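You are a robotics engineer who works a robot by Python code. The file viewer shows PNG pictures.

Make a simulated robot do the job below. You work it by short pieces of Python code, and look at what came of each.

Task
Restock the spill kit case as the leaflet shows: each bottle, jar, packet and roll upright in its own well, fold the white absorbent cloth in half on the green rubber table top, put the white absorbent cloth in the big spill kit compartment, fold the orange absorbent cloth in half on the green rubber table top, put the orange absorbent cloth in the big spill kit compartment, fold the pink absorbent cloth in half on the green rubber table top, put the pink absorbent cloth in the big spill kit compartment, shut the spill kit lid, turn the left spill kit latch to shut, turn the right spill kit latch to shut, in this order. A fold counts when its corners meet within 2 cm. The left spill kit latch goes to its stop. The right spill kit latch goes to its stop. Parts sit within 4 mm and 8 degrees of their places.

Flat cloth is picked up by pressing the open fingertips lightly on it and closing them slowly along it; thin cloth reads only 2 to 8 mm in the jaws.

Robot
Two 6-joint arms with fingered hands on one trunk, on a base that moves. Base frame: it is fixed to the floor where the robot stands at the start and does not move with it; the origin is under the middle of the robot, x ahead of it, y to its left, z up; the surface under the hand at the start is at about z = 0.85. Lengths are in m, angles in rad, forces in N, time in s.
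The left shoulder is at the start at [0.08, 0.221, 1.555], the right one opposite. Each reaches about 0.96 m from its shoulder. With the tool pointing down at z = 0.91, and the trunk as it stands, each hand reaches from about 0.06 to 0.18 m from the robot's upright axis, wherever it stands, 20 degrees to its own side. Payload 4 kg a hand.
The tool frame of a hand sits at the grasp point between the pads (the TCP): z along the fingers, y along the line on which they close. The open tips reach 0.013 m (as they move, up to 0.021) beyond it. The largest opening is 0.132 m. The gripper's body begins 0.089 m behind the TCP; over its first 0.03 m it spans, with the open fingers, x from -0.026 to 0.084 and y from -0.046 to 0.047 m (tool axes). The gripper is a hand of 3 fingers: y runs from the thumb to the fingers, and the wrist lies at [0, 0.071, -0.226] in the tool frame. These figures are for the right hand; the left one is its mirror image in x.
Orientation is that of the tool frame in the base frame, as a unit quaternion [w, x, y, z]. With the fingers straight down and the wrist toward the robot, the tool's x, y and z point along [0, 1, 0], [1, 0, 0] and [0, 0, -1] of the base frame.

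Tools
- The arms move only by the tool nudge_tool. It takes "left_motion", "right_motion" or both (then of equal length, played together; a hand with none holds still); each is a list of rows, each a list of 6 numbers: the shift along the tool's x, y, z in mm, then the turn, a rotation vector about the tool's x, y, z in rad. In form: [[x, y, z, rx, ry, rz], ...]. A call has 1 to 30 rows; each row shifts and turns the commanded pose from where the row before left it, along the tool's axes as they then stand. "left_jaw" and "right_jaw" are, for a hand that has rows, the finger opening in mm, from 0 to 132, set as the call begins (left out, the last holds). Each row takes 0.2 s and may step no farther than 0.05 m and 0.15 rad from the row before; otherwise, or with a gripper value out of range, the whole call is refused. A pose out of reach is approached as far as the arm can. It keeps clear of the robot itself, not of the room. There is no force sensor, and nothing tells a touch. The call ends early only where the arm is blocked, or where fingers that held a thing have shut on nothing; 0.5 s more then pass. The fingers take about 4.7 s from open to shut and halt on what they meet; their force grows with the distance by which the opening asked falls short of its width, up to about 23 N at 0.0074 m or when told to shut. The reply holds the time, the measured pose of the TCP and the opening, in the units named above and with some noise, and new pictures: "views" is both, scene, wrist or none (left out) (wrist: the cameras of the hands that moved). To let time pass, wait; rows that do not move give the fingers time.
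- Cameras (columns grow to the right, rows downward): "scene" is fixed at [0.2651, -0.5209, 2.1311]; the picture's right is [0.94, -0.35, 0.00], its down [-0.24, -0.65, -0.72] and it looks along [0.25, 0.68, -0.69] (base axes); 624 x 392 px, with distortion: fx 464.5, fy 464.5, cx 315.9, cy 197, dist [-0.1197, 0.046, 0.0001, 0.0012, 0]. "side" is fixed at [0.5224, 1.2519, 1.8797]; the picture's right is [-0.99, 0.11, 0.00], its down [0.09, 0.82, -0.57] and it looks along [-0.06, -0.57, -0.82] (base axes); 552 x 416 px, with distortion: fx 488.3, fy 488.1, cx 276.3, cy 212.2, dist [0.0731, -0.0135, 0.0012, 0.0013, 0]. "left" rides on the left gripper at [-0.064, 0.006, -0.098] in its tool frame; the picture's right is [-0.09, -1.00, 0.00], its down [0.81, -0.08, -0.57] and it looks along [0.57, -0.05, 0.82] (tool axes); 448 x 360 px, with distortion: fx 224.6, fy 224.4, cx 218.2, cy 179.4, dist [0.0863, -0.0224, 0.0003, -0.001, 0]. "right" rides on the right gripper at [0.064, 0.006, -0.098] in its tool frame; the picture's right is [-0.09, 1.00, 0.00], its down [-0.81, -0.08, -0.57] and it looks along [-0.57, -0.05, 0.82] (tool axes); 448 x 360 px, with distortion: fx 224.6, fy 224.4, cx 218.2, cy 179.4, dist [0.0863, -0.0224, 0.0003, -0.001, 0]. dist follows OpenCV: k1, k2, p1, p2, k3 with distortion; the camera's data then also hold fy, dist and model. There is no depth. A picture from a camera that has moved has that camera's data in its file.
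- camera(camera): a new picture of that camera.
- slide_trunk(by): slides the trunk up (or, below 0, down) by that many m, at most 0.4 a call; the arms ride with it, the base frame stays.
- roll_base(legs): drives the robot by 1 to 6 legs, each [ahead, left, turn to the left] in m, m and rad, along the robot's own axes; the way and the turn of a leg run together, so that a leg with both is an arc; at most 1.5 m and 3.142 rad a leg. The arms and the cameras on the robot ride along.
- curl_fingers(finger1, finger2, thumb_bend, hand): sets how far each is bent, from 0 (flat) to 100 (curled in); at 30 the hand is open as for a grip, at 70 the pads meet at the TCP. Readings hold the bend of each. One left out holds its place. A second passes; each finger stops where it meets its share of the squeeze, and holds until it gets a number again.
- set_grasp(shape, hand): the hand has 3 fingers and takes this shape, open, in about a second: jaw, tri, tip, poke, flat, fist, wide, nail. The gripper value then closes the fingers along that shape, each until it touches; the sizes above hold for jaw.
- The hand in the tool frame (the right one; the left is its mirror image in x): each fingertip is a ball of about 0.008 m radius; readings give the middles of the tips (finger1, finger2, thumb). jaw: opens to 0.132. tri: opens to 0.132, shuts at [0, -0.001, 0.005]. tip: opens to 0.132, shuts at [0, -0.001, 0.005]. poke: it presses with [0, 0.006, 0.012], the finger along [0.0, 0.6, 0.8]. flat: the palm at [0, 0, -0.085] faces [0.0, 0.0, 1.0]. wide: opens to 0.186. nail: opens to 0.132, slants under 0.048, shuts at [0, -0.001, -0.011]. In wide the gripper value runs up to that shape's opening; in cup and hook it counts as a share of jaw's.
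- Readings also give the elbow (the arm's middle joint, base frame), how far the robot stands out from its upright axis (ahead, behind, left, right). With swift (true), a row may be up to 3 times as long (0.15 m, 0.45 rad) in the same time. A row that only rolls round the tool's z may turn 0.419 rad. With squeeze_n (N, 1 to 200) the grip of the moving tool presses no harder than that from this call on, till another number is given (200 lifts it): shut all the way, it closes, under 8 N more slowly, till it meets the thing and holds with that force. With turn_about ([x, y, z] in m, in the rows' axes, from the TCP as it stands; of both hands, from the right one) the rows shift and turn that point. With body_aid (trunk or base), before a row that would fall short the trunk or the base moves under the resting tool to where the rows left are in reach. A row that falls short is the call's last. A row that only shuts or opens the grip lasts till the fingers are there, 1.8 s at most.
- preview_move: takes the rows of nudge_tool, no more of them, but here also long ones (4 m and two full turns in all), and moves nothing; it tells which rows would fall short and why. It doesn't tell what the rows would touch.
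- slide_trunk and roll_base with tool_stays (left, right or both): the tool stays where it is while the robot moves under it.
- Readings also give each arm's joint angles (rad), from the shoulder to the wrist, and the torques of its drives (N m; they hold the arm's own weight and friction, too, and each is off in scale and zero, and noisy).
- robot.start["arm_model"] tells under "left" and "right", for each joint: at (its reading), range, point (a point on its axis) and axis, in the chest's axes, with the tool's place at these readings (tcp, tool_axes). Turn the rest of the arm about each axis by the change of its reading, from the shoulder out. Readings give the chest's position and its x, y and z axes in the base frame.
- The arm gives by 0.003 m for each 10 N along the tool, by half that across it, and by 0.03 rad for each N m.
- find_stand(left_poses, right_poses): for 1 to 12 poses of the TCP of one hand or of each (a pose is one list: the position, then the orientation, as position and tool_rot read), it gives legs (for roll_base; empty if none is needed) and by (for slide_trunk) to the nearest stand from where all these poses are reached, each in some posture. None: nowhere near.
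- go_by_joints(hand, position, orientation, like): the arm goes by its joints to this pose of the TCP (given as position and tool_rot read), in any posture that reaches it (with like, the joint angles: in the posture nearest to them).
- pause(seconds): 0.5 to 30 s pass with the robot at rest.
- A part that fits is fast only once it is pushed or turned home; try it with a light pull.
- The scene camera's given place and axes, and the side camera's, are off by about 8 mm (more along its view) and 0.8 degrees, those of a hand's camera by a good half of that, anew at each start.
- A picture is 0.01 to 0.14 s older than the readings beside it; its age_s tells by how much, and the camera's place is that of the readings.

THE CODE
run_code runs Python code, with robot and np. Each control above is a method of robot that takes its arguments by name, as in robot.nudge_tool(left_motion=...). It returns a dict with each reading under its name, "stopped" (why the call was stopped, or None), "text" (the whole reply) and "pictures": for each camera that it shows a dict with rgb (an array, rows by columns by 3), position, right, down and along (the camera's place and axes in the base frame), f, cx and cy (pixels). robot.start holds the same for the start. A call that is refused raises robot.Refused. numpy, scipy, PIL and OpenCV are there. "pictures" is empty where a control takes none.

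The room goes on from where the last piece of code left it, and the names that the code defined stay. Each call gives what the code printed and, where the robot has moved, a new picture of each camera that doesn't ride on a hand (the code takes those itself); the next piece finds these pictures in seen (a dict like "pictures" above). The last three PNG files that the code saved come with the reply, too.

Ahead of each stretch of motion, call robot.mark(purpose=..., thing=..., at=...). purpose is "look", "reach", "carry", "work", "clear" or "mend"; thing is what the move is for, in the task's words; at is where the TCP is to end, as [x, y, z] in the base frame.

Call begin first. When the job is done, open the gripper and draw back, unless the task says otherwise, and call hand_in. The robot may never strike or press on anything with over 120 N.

Request:
begin()

```text
The code runs in /workdir/runs/start0.
clock: 0.0
left_position: [0.2535, 0.7417, 1.0214]
left_tool_rot: [-0.001, 0.707, 0.707, -0.001]
left_opening: 0.1318
left_shape: jaw
left_bend: [30.0, 30.0, 30.0]
left_fingertips: [[-0.0115, 0.0744, 0.0049], [0.0127, 0.0738, 0.0052], [0.0, -0.0745, 0.004]]
left_joint angles: [1.134, 0.548, 0.0, 1.119, -0.668, -1.922, -1.288]
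left_joint torques: [-0.42, 21.87, -0.9, 8.03, -0.77, -0.14, 0.08]
left_elbow: [0.176, 0.427, 1.254]
right_position: [0.5644, 0.0559, 0.9866]
right_tool_rot: [0.001, 0.707, 0.708, -0.002]
right_opening: 0.1318
right_shape: jaw
right_bend: [30.0, 30.0, 30.0]
right_fingertips: [[0.0122, 0.0738, 0.0053], [-0.0122, 0.0741, 0.0042], [-0.0004, -0.0746, 0.004]]
right_joint angles: [-0.461, 0.764, 0.0, 0.635, 0.323, -2.021, 0.508]
right_joint torques: [0.64, 18.35, 0.05, 7.44, 0.3, -0.39, 0.06]
right_elbow: [0.337, -0.093, 1.31]
trunk travel left (down, up): [-0.807, 0.033]
robot x, y, heading: [-0.0002, -0.0004, -0.002]
stands out: [0.7, 0.29, 0.79, 0.31]
chest position: [0.0039, 0.0034, 1.5545]
chest axes: [[1.0, 0.0, -0.0025], [0.0, 1.0, -0.0022], [0.0025, 0.0022, 1.0]]
at 0 s; pictures: scene, side
```

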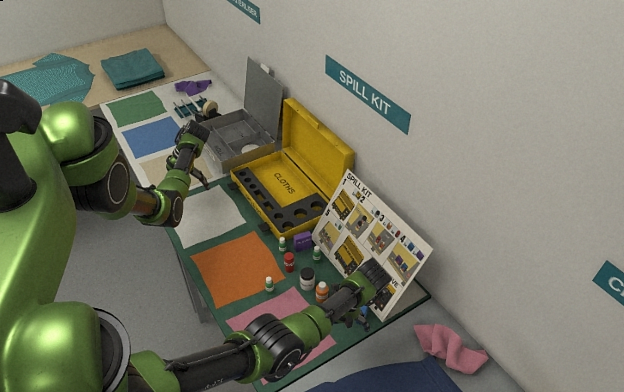

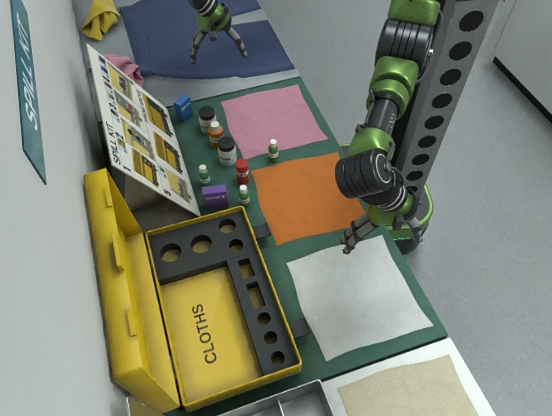

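```python
import numpy as np, cv2, json
from PIL import Image
print(robot.start.keys())
print(robot.start['arm_model'])
def save(p,name,s=3,box=None):
    im=p['rgb'] if isinstance(p,dict) else p
    if box: im=im[box[1]:box[3],box[0]:box[2]]
    im=cv2.resize(np.ascontiguousarray(im),None,fx=s,fy=s,interpolation=cv2.INTER_CUBIC)
    Image.fromarray(im).save(name)
P={}
for c in ['scene','side','left','right']:
    r=robot.camera(camera=c)
    P[c]=r['pictures'][c]
    print(c,{k:v for k,v in P[c].items() if k!='rgb'})
save(P['scene'],'scene.png',5,(160,100,460,392))
save(P['side'],'side.png',3)
save(P['right'],'right.png',3)
save(P['left'],'left0.png',3)
```

```text
dict_keys(['stopped', 'text', 'clock', 'left_position', 'left_tool_rot', 'left_opening', 'left_shape', 'left_bend', 'left_fingertips', 'left_joint angles', 'left_joint torques', 'left_elbow', 'right_position', 'right_tool_rot', 'right_opening', 'right_shape', 'right_bend', 'right_fingertips', 'right_joint angles', 'right_joint torques', 'right_elbow', 'trunk travel left (down, up)', 'robot x, y, heading', 'stands out', 'chest position', 'chest axes', 'pictures', 'arm_model'])
{'left': {'at': [1.13481, 0.54786, 0.0, 1.11945, -0.66916, -1.92073, -1.2884], 'range': [[-1.8675, 1.8675], [-1.15192, 2.16421], [0.0, 0.0], [0.03491, 2.56563], [-2.86234, 2.86234], [-2.00713, 2.00713], [-3.00197, 3.00197]], 'point': [[0.0758, 0.2172, 0.1044], [0.0761, 0.2174, 0.0008], [0.1011, 0.2707, -0.0951], [0.173, 0.4245, -0.2989], [0.2206, 0.5266, -0.3257], [0.3184, 0.7364, -0.3026], [0.2735, 0.7366, -0.3564]], 'axis': [[-0.0025, -0.0022, 1.0], [0.9064, -0.4224, 0.0013], [0.0, 0.0, 0.0], [0.9064, -0.4224, 0.0013], [-0.4202, -0.902, -0.0994], [0.7377, -0.2757, -0.6162], [0.6405, -0.0028, 0.768]], 'slides': [False, False, False, False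, False, False, False], 'tcp': [0.2483, 0.7372, -0.5285], 'tool_axes': [[-0.0005, 1.0, 0.0041], [1.0, 0.0005, 0.003], [0.003, 0.0041, -1.0]]}, 'right': {'at': [-0.46147, 0.76358, 0.0, 0.6346, 0.32236, -2.02161, 0.50789], 'range': [[-1.8675, 1.8675], [-1.15192, 2.16421], [0.0, 0.0], [0.03491, 2.56563], [-2.86234, 2.86234], [-2.00713, 2.00713], [-3.00197, 3.00197]], 'point': [[0.0758, -0.2245, 0.1035], [0.0761, -0.2242, -0.0002], [0.146, -0.1894, -0.0812], [0.3335, -0.096, -0.2439], [0.4243, -0.0508, -0.2997], [0.6296, 0.0513, -0.3389], [0.5847, 0.0513, -0.3927]], 'axis': [[0.0025, 0.0022, -1.0], [0.4452, -0.8954, -0.0008], [0.0, 0.0, 0.0], [0.4452, -0.8954, -0.0008], [0.8826, 0.439, -0.1686], [0.3743, -0.8728, -0.3131], [-0.6407, 0.0007, -0.7678]], 'slides': [False, False, False, False, False, False, False], 'tcp': [0.5595, 0.0516, -0.5647], 'tool_axes': [[-0.001, 1.0, 0.0017], [1.0, 0.001, 0.0027], [0.0027, 0.0017, -1.0]]}}
scene {'position': array([ 0.2651, -0.5209,  2.1311]), 'right': array([ 0.9376, -0.3477,  0.    ]), 'down': array([-0.2406, -0.6487, -0.722 ]), 'along': array([ 0.251 ,  0.677 , -0.6919]), 'f': 464.5, 'cx': 315.9, 'cy': 197.0, 'fy': 464.5, 'dist': array([-1.197e-01,  4.600e-02,  1.000e-04,  1.200e-03,  0.000e+00]), 'model': 'radial', 'age_s': 0.058}
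side {'position': array([0.5224, 1.2519, 1.8797]), 'right': array([-0.9935,  0.1136,  0.    ]), 'down': array([ 0.0933,  0.8156, -0.5711]), 'along': array([-0.0649, -0.5674, -0.8209]), 'f': 488.3, 'cx': 276.3, 'cy': 212.2, 'fy': 488.1, 'dist': array([ 0.0731, -0.0135,  0.0012,  0.0013,  0.    ]), 'model': 'radial', 'age_s': 0.093}
left {'position': array([0.2595, 0.6783, 1.1202]), 'right': array([-0.9955, -0.0943,  0.0026]), 'down': array([-0.0755,  0.8133,  0.5769]), 'along': array([-0.0564,  0.5742, -0.8167]), 'f': 224.6, 'cx': 218.2, 'cy': 179.4, 'fy': 224.4, 'dist': array([ 0.0863, -0.0224,  0.0003, -0.001 ,  0.    ]), 'model': 'radial', 'age_s': 0.033}
right {'position': array([0.5694, 0.1196, 1.0849]), 'right': array([ 0.9959, -0.0906, -0.0032]), 'down': array([-0.0722, -0.8146,  0.5756]), 'along': array([-0.0548, -0.573 , -0.8177]), 'f': 224.6, 'cx': 218.2, 'cy': 179.4, 'fy': 224.4, 'dist': array([ 0.0863, -0.0224,  0.0003, -0.001 ,  0.    ]), 'model': 'radial', 'age_s': 0.025}
at 0 s; pictures: side.png, right.png, left0.png
```

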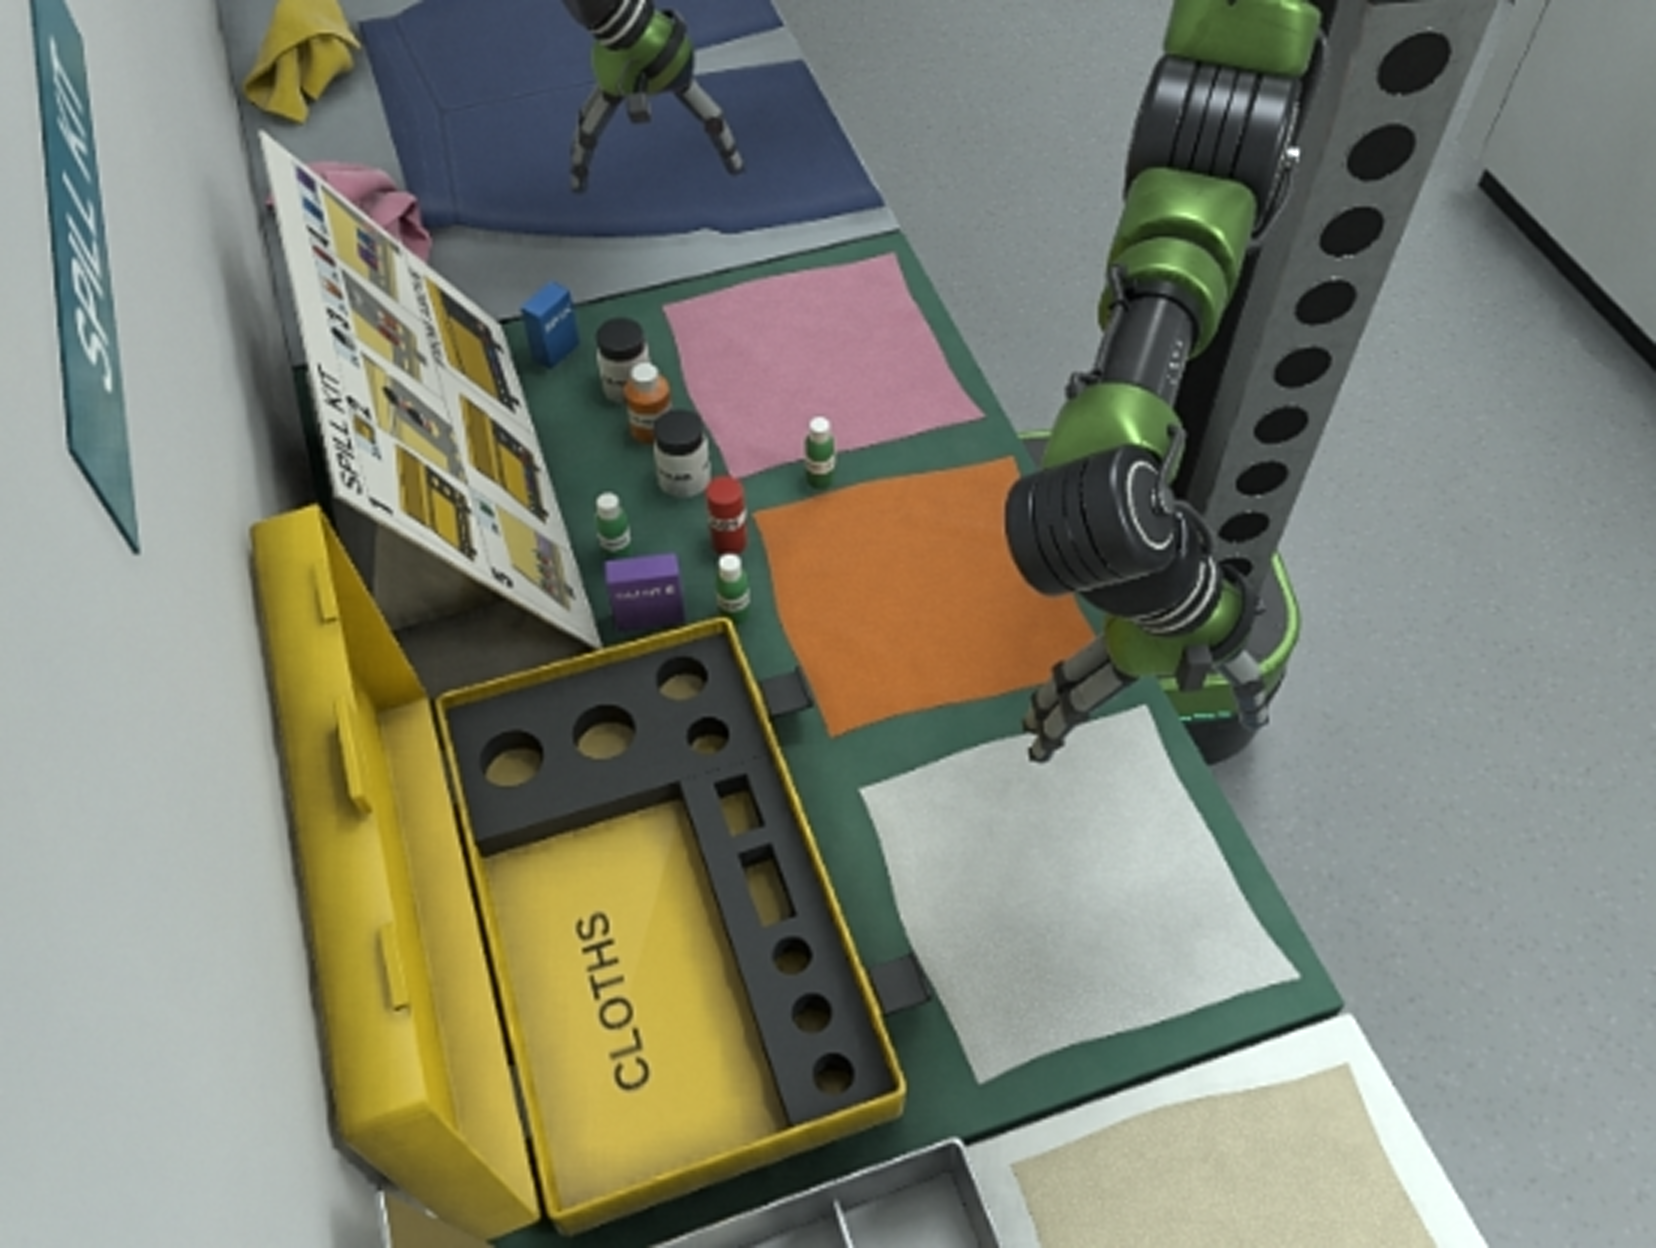

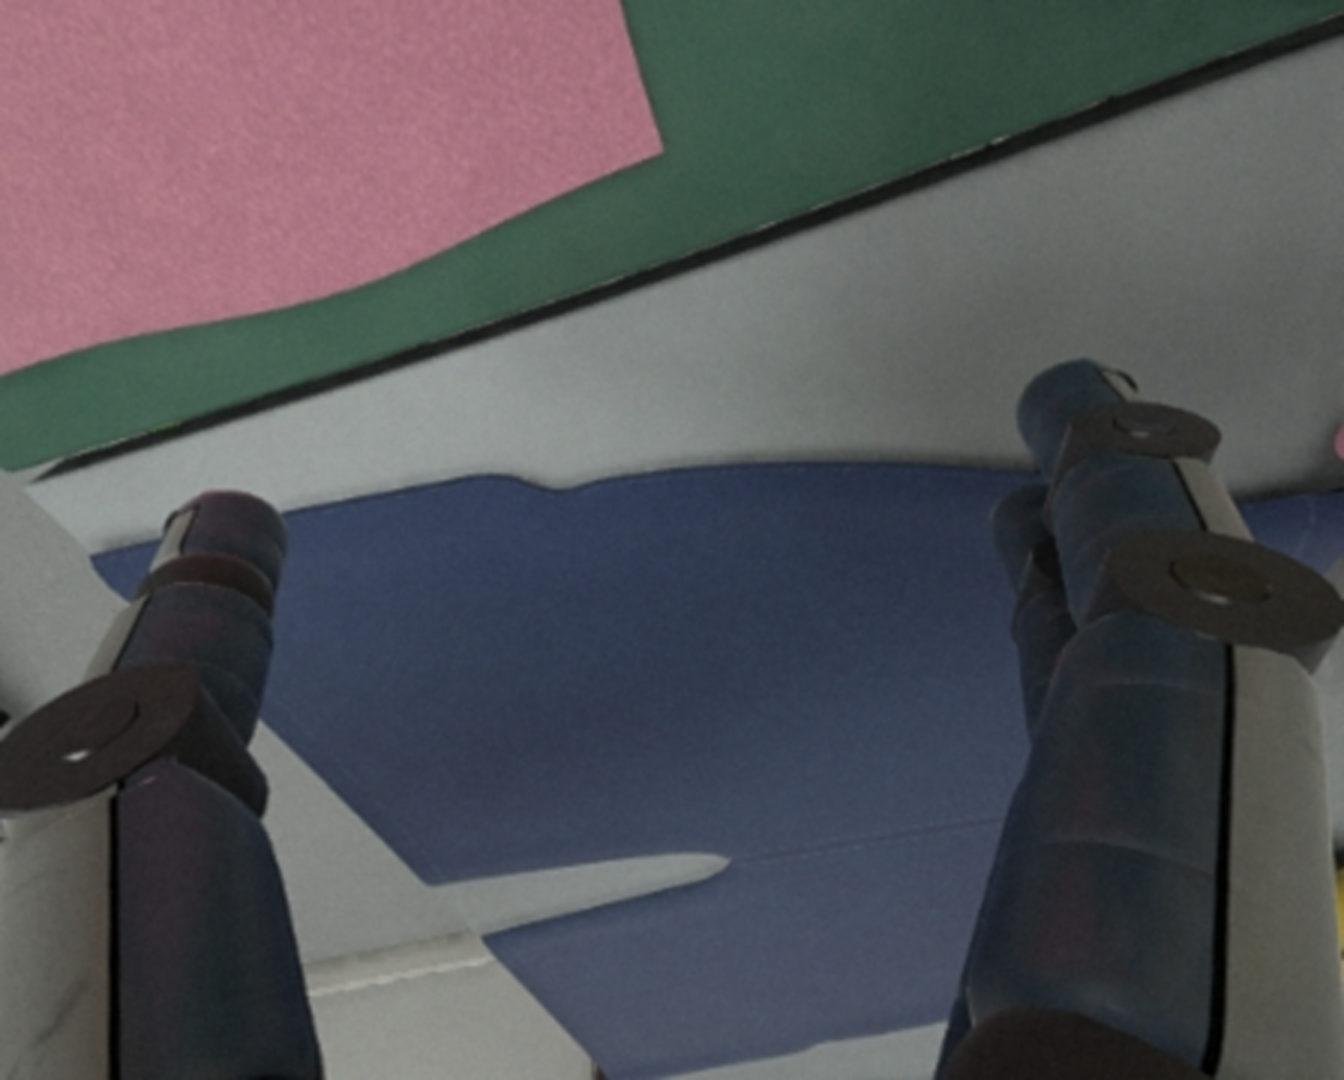

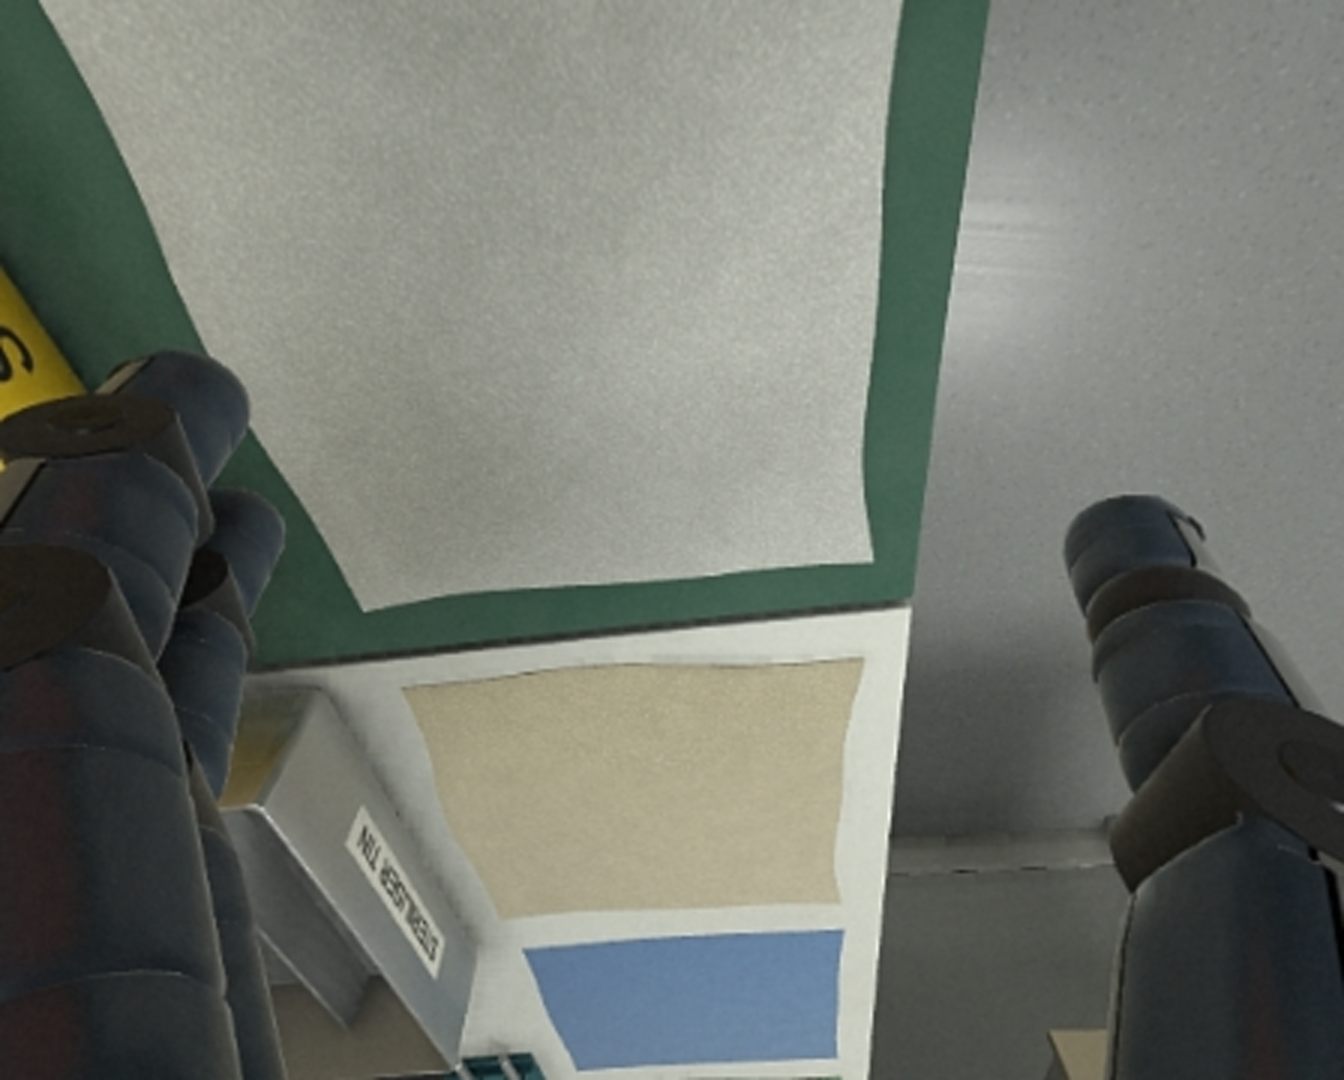

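View /workdir/runs/start0/scene.png

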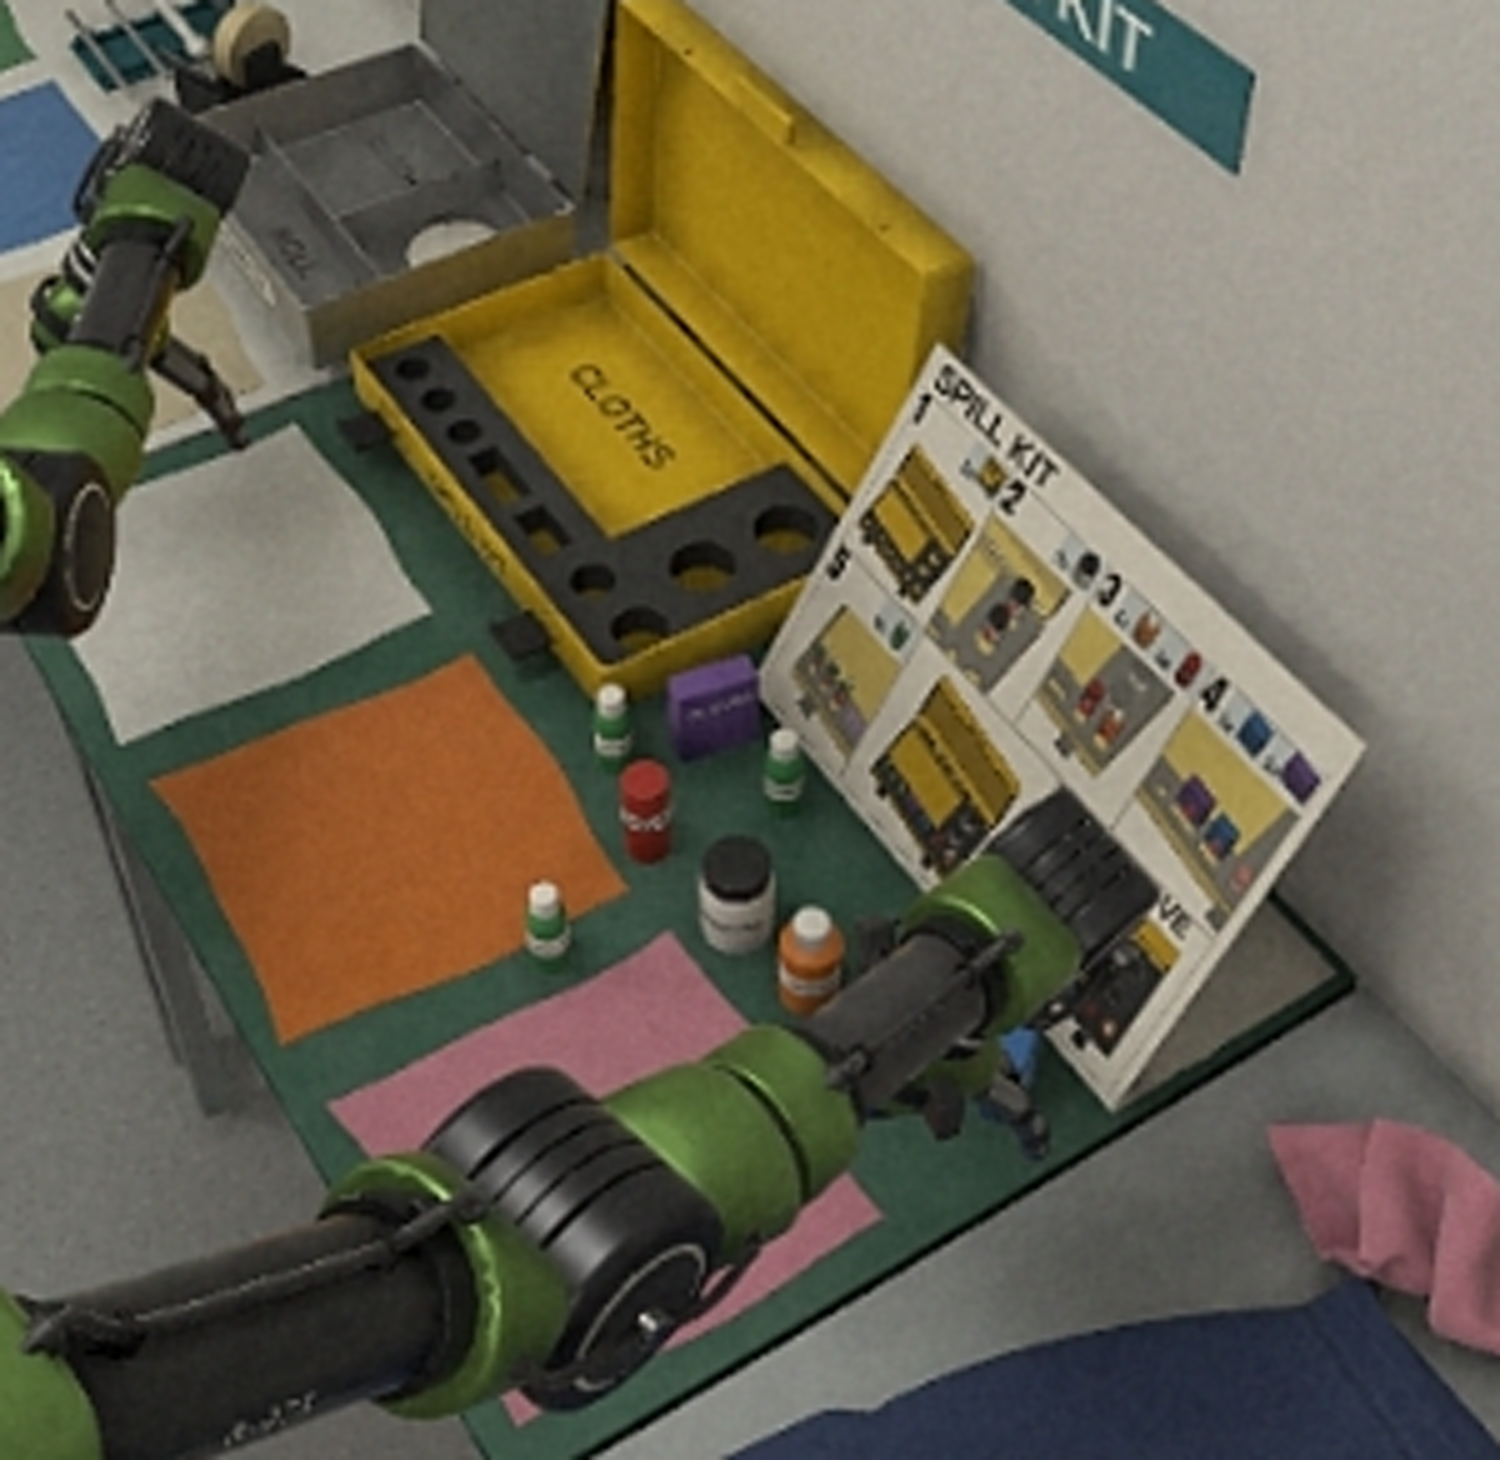

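```python
from scipy.spatial.transform import Rotation as Rot
from scipy.optimize import least_squares
import time
def avg(c,n=8):
    ims=[];
    for i in range(n):
        r=robot.camera(camera=c); p=r['pictures'][c]; ims.append(p['rgb'].astype(np.float32))
    p=dict(p); p['rgb']=np.clip(np.mean(ims,0)+.5,0,255).astype(np.uint8)
    return p
def Kd(p):
    return np.array([[p['f'],0,p['cx']],[0,p['fy'],p['cy']],[0,0,1.]]),np.array(p['dist'],float)
def Rc(p):
    R=np.array([p['right'],p['down'],p['along']],float)
    u,s,vt=np.linalg.svd(R); return u@vt
def proj(p,X):
    X=np.asarray(X,float); sh=X.shape[:-1]
    Y=(X.reshape(-1,3)-p['position'])@Rc(p).T
    x=Y[:,0]/Y[:,2]; y=Y[:,1]/Y[:,2]; k1,k2,p1,p2,k3=p['dist']
    r2=x*x+y*y; g=1+k1*r2+k2*r2*r2+k3*r2**3
    xd=x*g+2*p1*x*y+p2*(r2+2*x*x); yd=y*g+p1*(r2+2*y*y)+2*p2*x*y
    uv=np.stack([p['f']*xd+p['cx'],p['fy']*yd+p['cy']],-1)
    uv[(Y[:,2]<=0.01)|(r2>2.6)]=-1e4
    return uv.reshape(sh+(2,))
def ray(p,uv):
    K,d=Kd(p)
    n=cv2.undistortPointsIter(np.array(uv,float).reshape(-1,1,2),K,d,None,None,(cv2.TERM_CRITERIA_COUNT|cv2.TERM_CRITERIA_EPS,50,1e-9)).reshape(-1,2)
    v=np.c_[n,np.ones(len(n))]@Rc(p)
    v/=np.linalg.norm(v,axis=1,keepdims=True)
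    return v[0] if np.ndim(uv)==1 else v
def onz(p,uv,z):
    v=ray(p,uv); t=(z-p['position'][2])/v[...,2]
    return p['position']+v*np.expand_dims(t,-1)
def tri(*obs):
    A=np.zeros((3,3));b=np.zeros(3);L=[]
    for p,uv in obs:
        v=ray(p,uv);M=np.eye(3)-np.outer(v,v);A+=M;b+=M@p['position'];L.append((M,p['position']))
    X=np.linalg.solve(A,b)
    return X,[round(float(np.linalg.norm(M@(X-o)))*1000,1) for M,o in L]
np.set_printoptions(precision=4,suppress=True,linewidth=160)
A0={c:avg(c,12) for c in ['scene','side','left','right']}
def zoom(p,box,s,name,grid=10,pts=None):
    im=p['rgb'][box[1]:box[3],box[0]:box[2]]
    im=cv2.resize(np.ascontiguousarray(im),None,fx=s,fy=s,interpolation=cv2.INTER_CUBIC)
    if grid:
        for u in range((box[0]//grid+1)*grid,box[2],grid):
            x=int((u-box[0]+.5)*s); cv2.line(im,(x,0),(x,8),(255,255,0),1); cv2.putText(im,str(u),(x-12,20),0,0.4,(255,255,0),1)
        for v in range((box[1]//grid+1)*grid,box[3],grid):
            y=int((v-box[1]+.5)*s); cv2.line(im,(0,y),(8,y),(255,255,0),1); cv2.putText(im,str(v),(10,y+4),0,0.4,(255,255,0),1)
    if pts is not None:
        for u,v in np.reshape(pts,(-1,2)):
            cv2.circle(im,(int((u-box[0]+.5)*s),int((v-box[1]+.5)*s)),1,(255,0,255),-1)
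    Image.fromarray(im).save(name)
zoom(A0['scene'],(305,160,440,330),8,'a.png')
zoom(A0['side'],(160,80,300,220),9,'b.png')
zoom(A0['scene'],(220,140,350,310),8,'c.png')
```

```text
at 0 s; pictures: a.png, b.png, c.png
```

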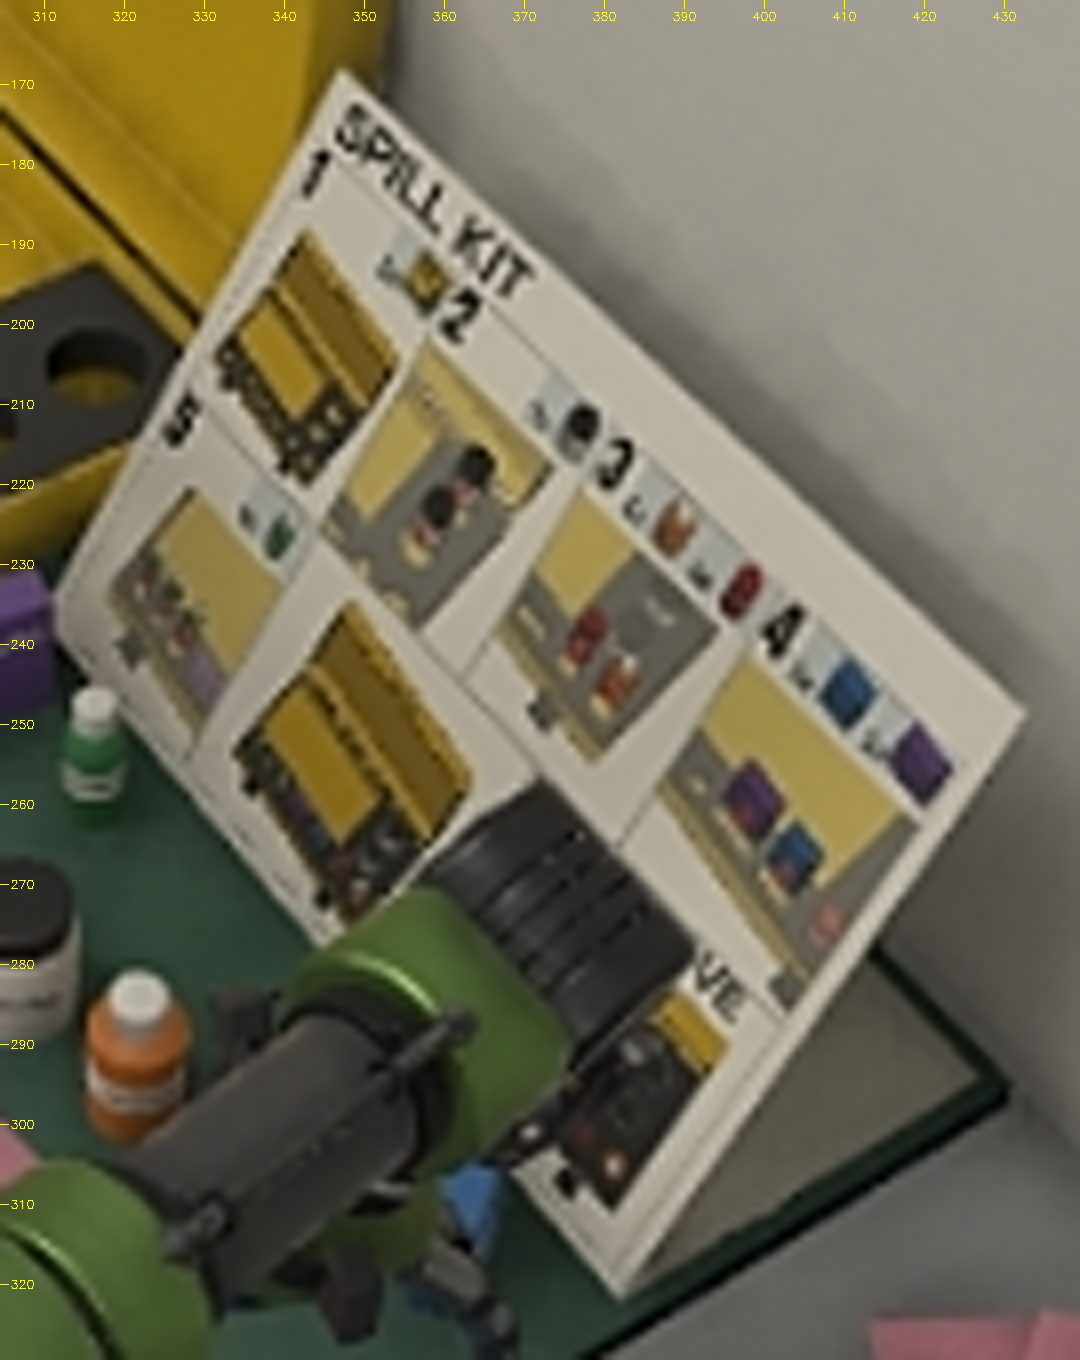

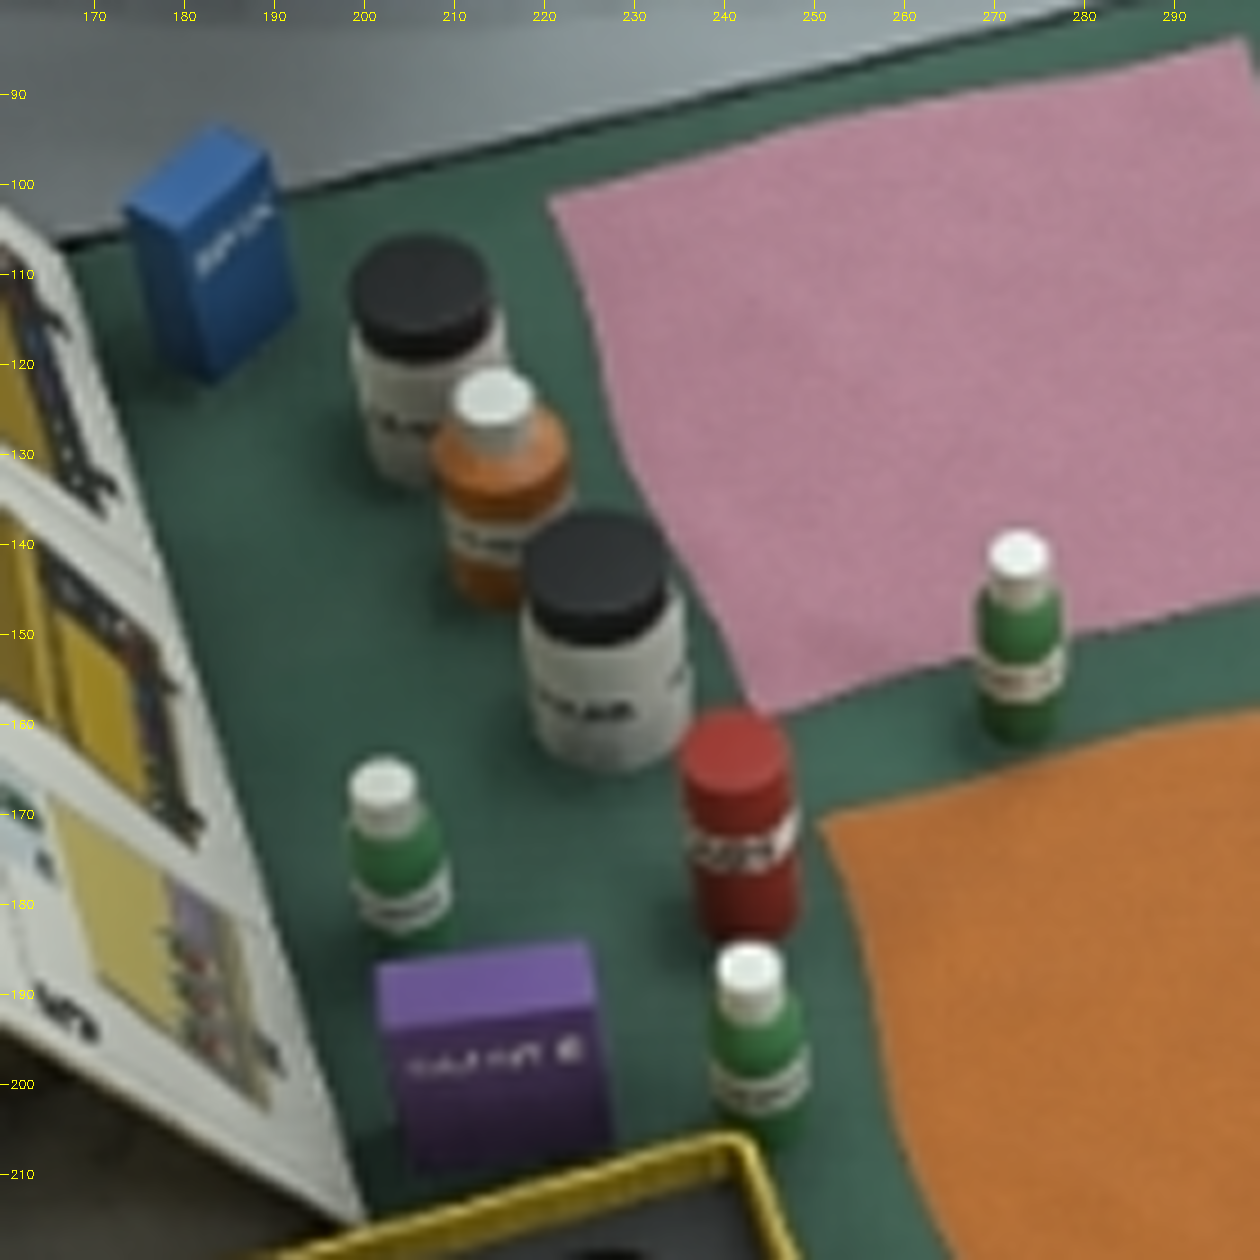

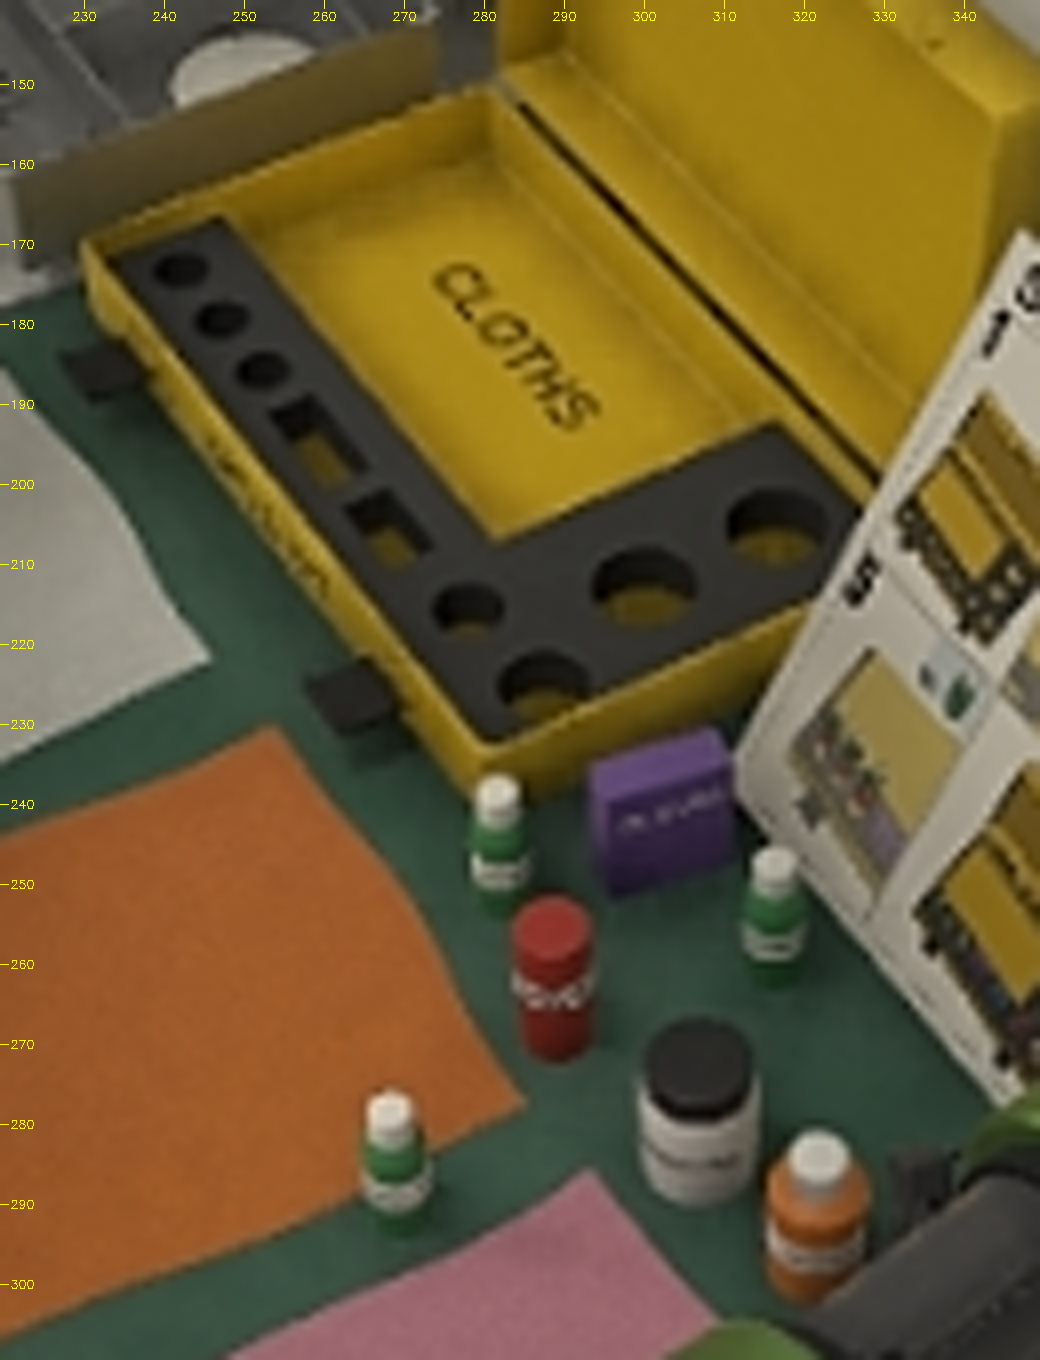

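```python
zoom(A0['side'],(135,195,315,416),6,'a.png')
zoom(A0['side'],(240,120,460,375),5,'b.png')
zoom(A0['scene'],(160,170,360,392),6,'c.png')
```

```text
at 0 s; pictures: a.png, b.png, c.png
```

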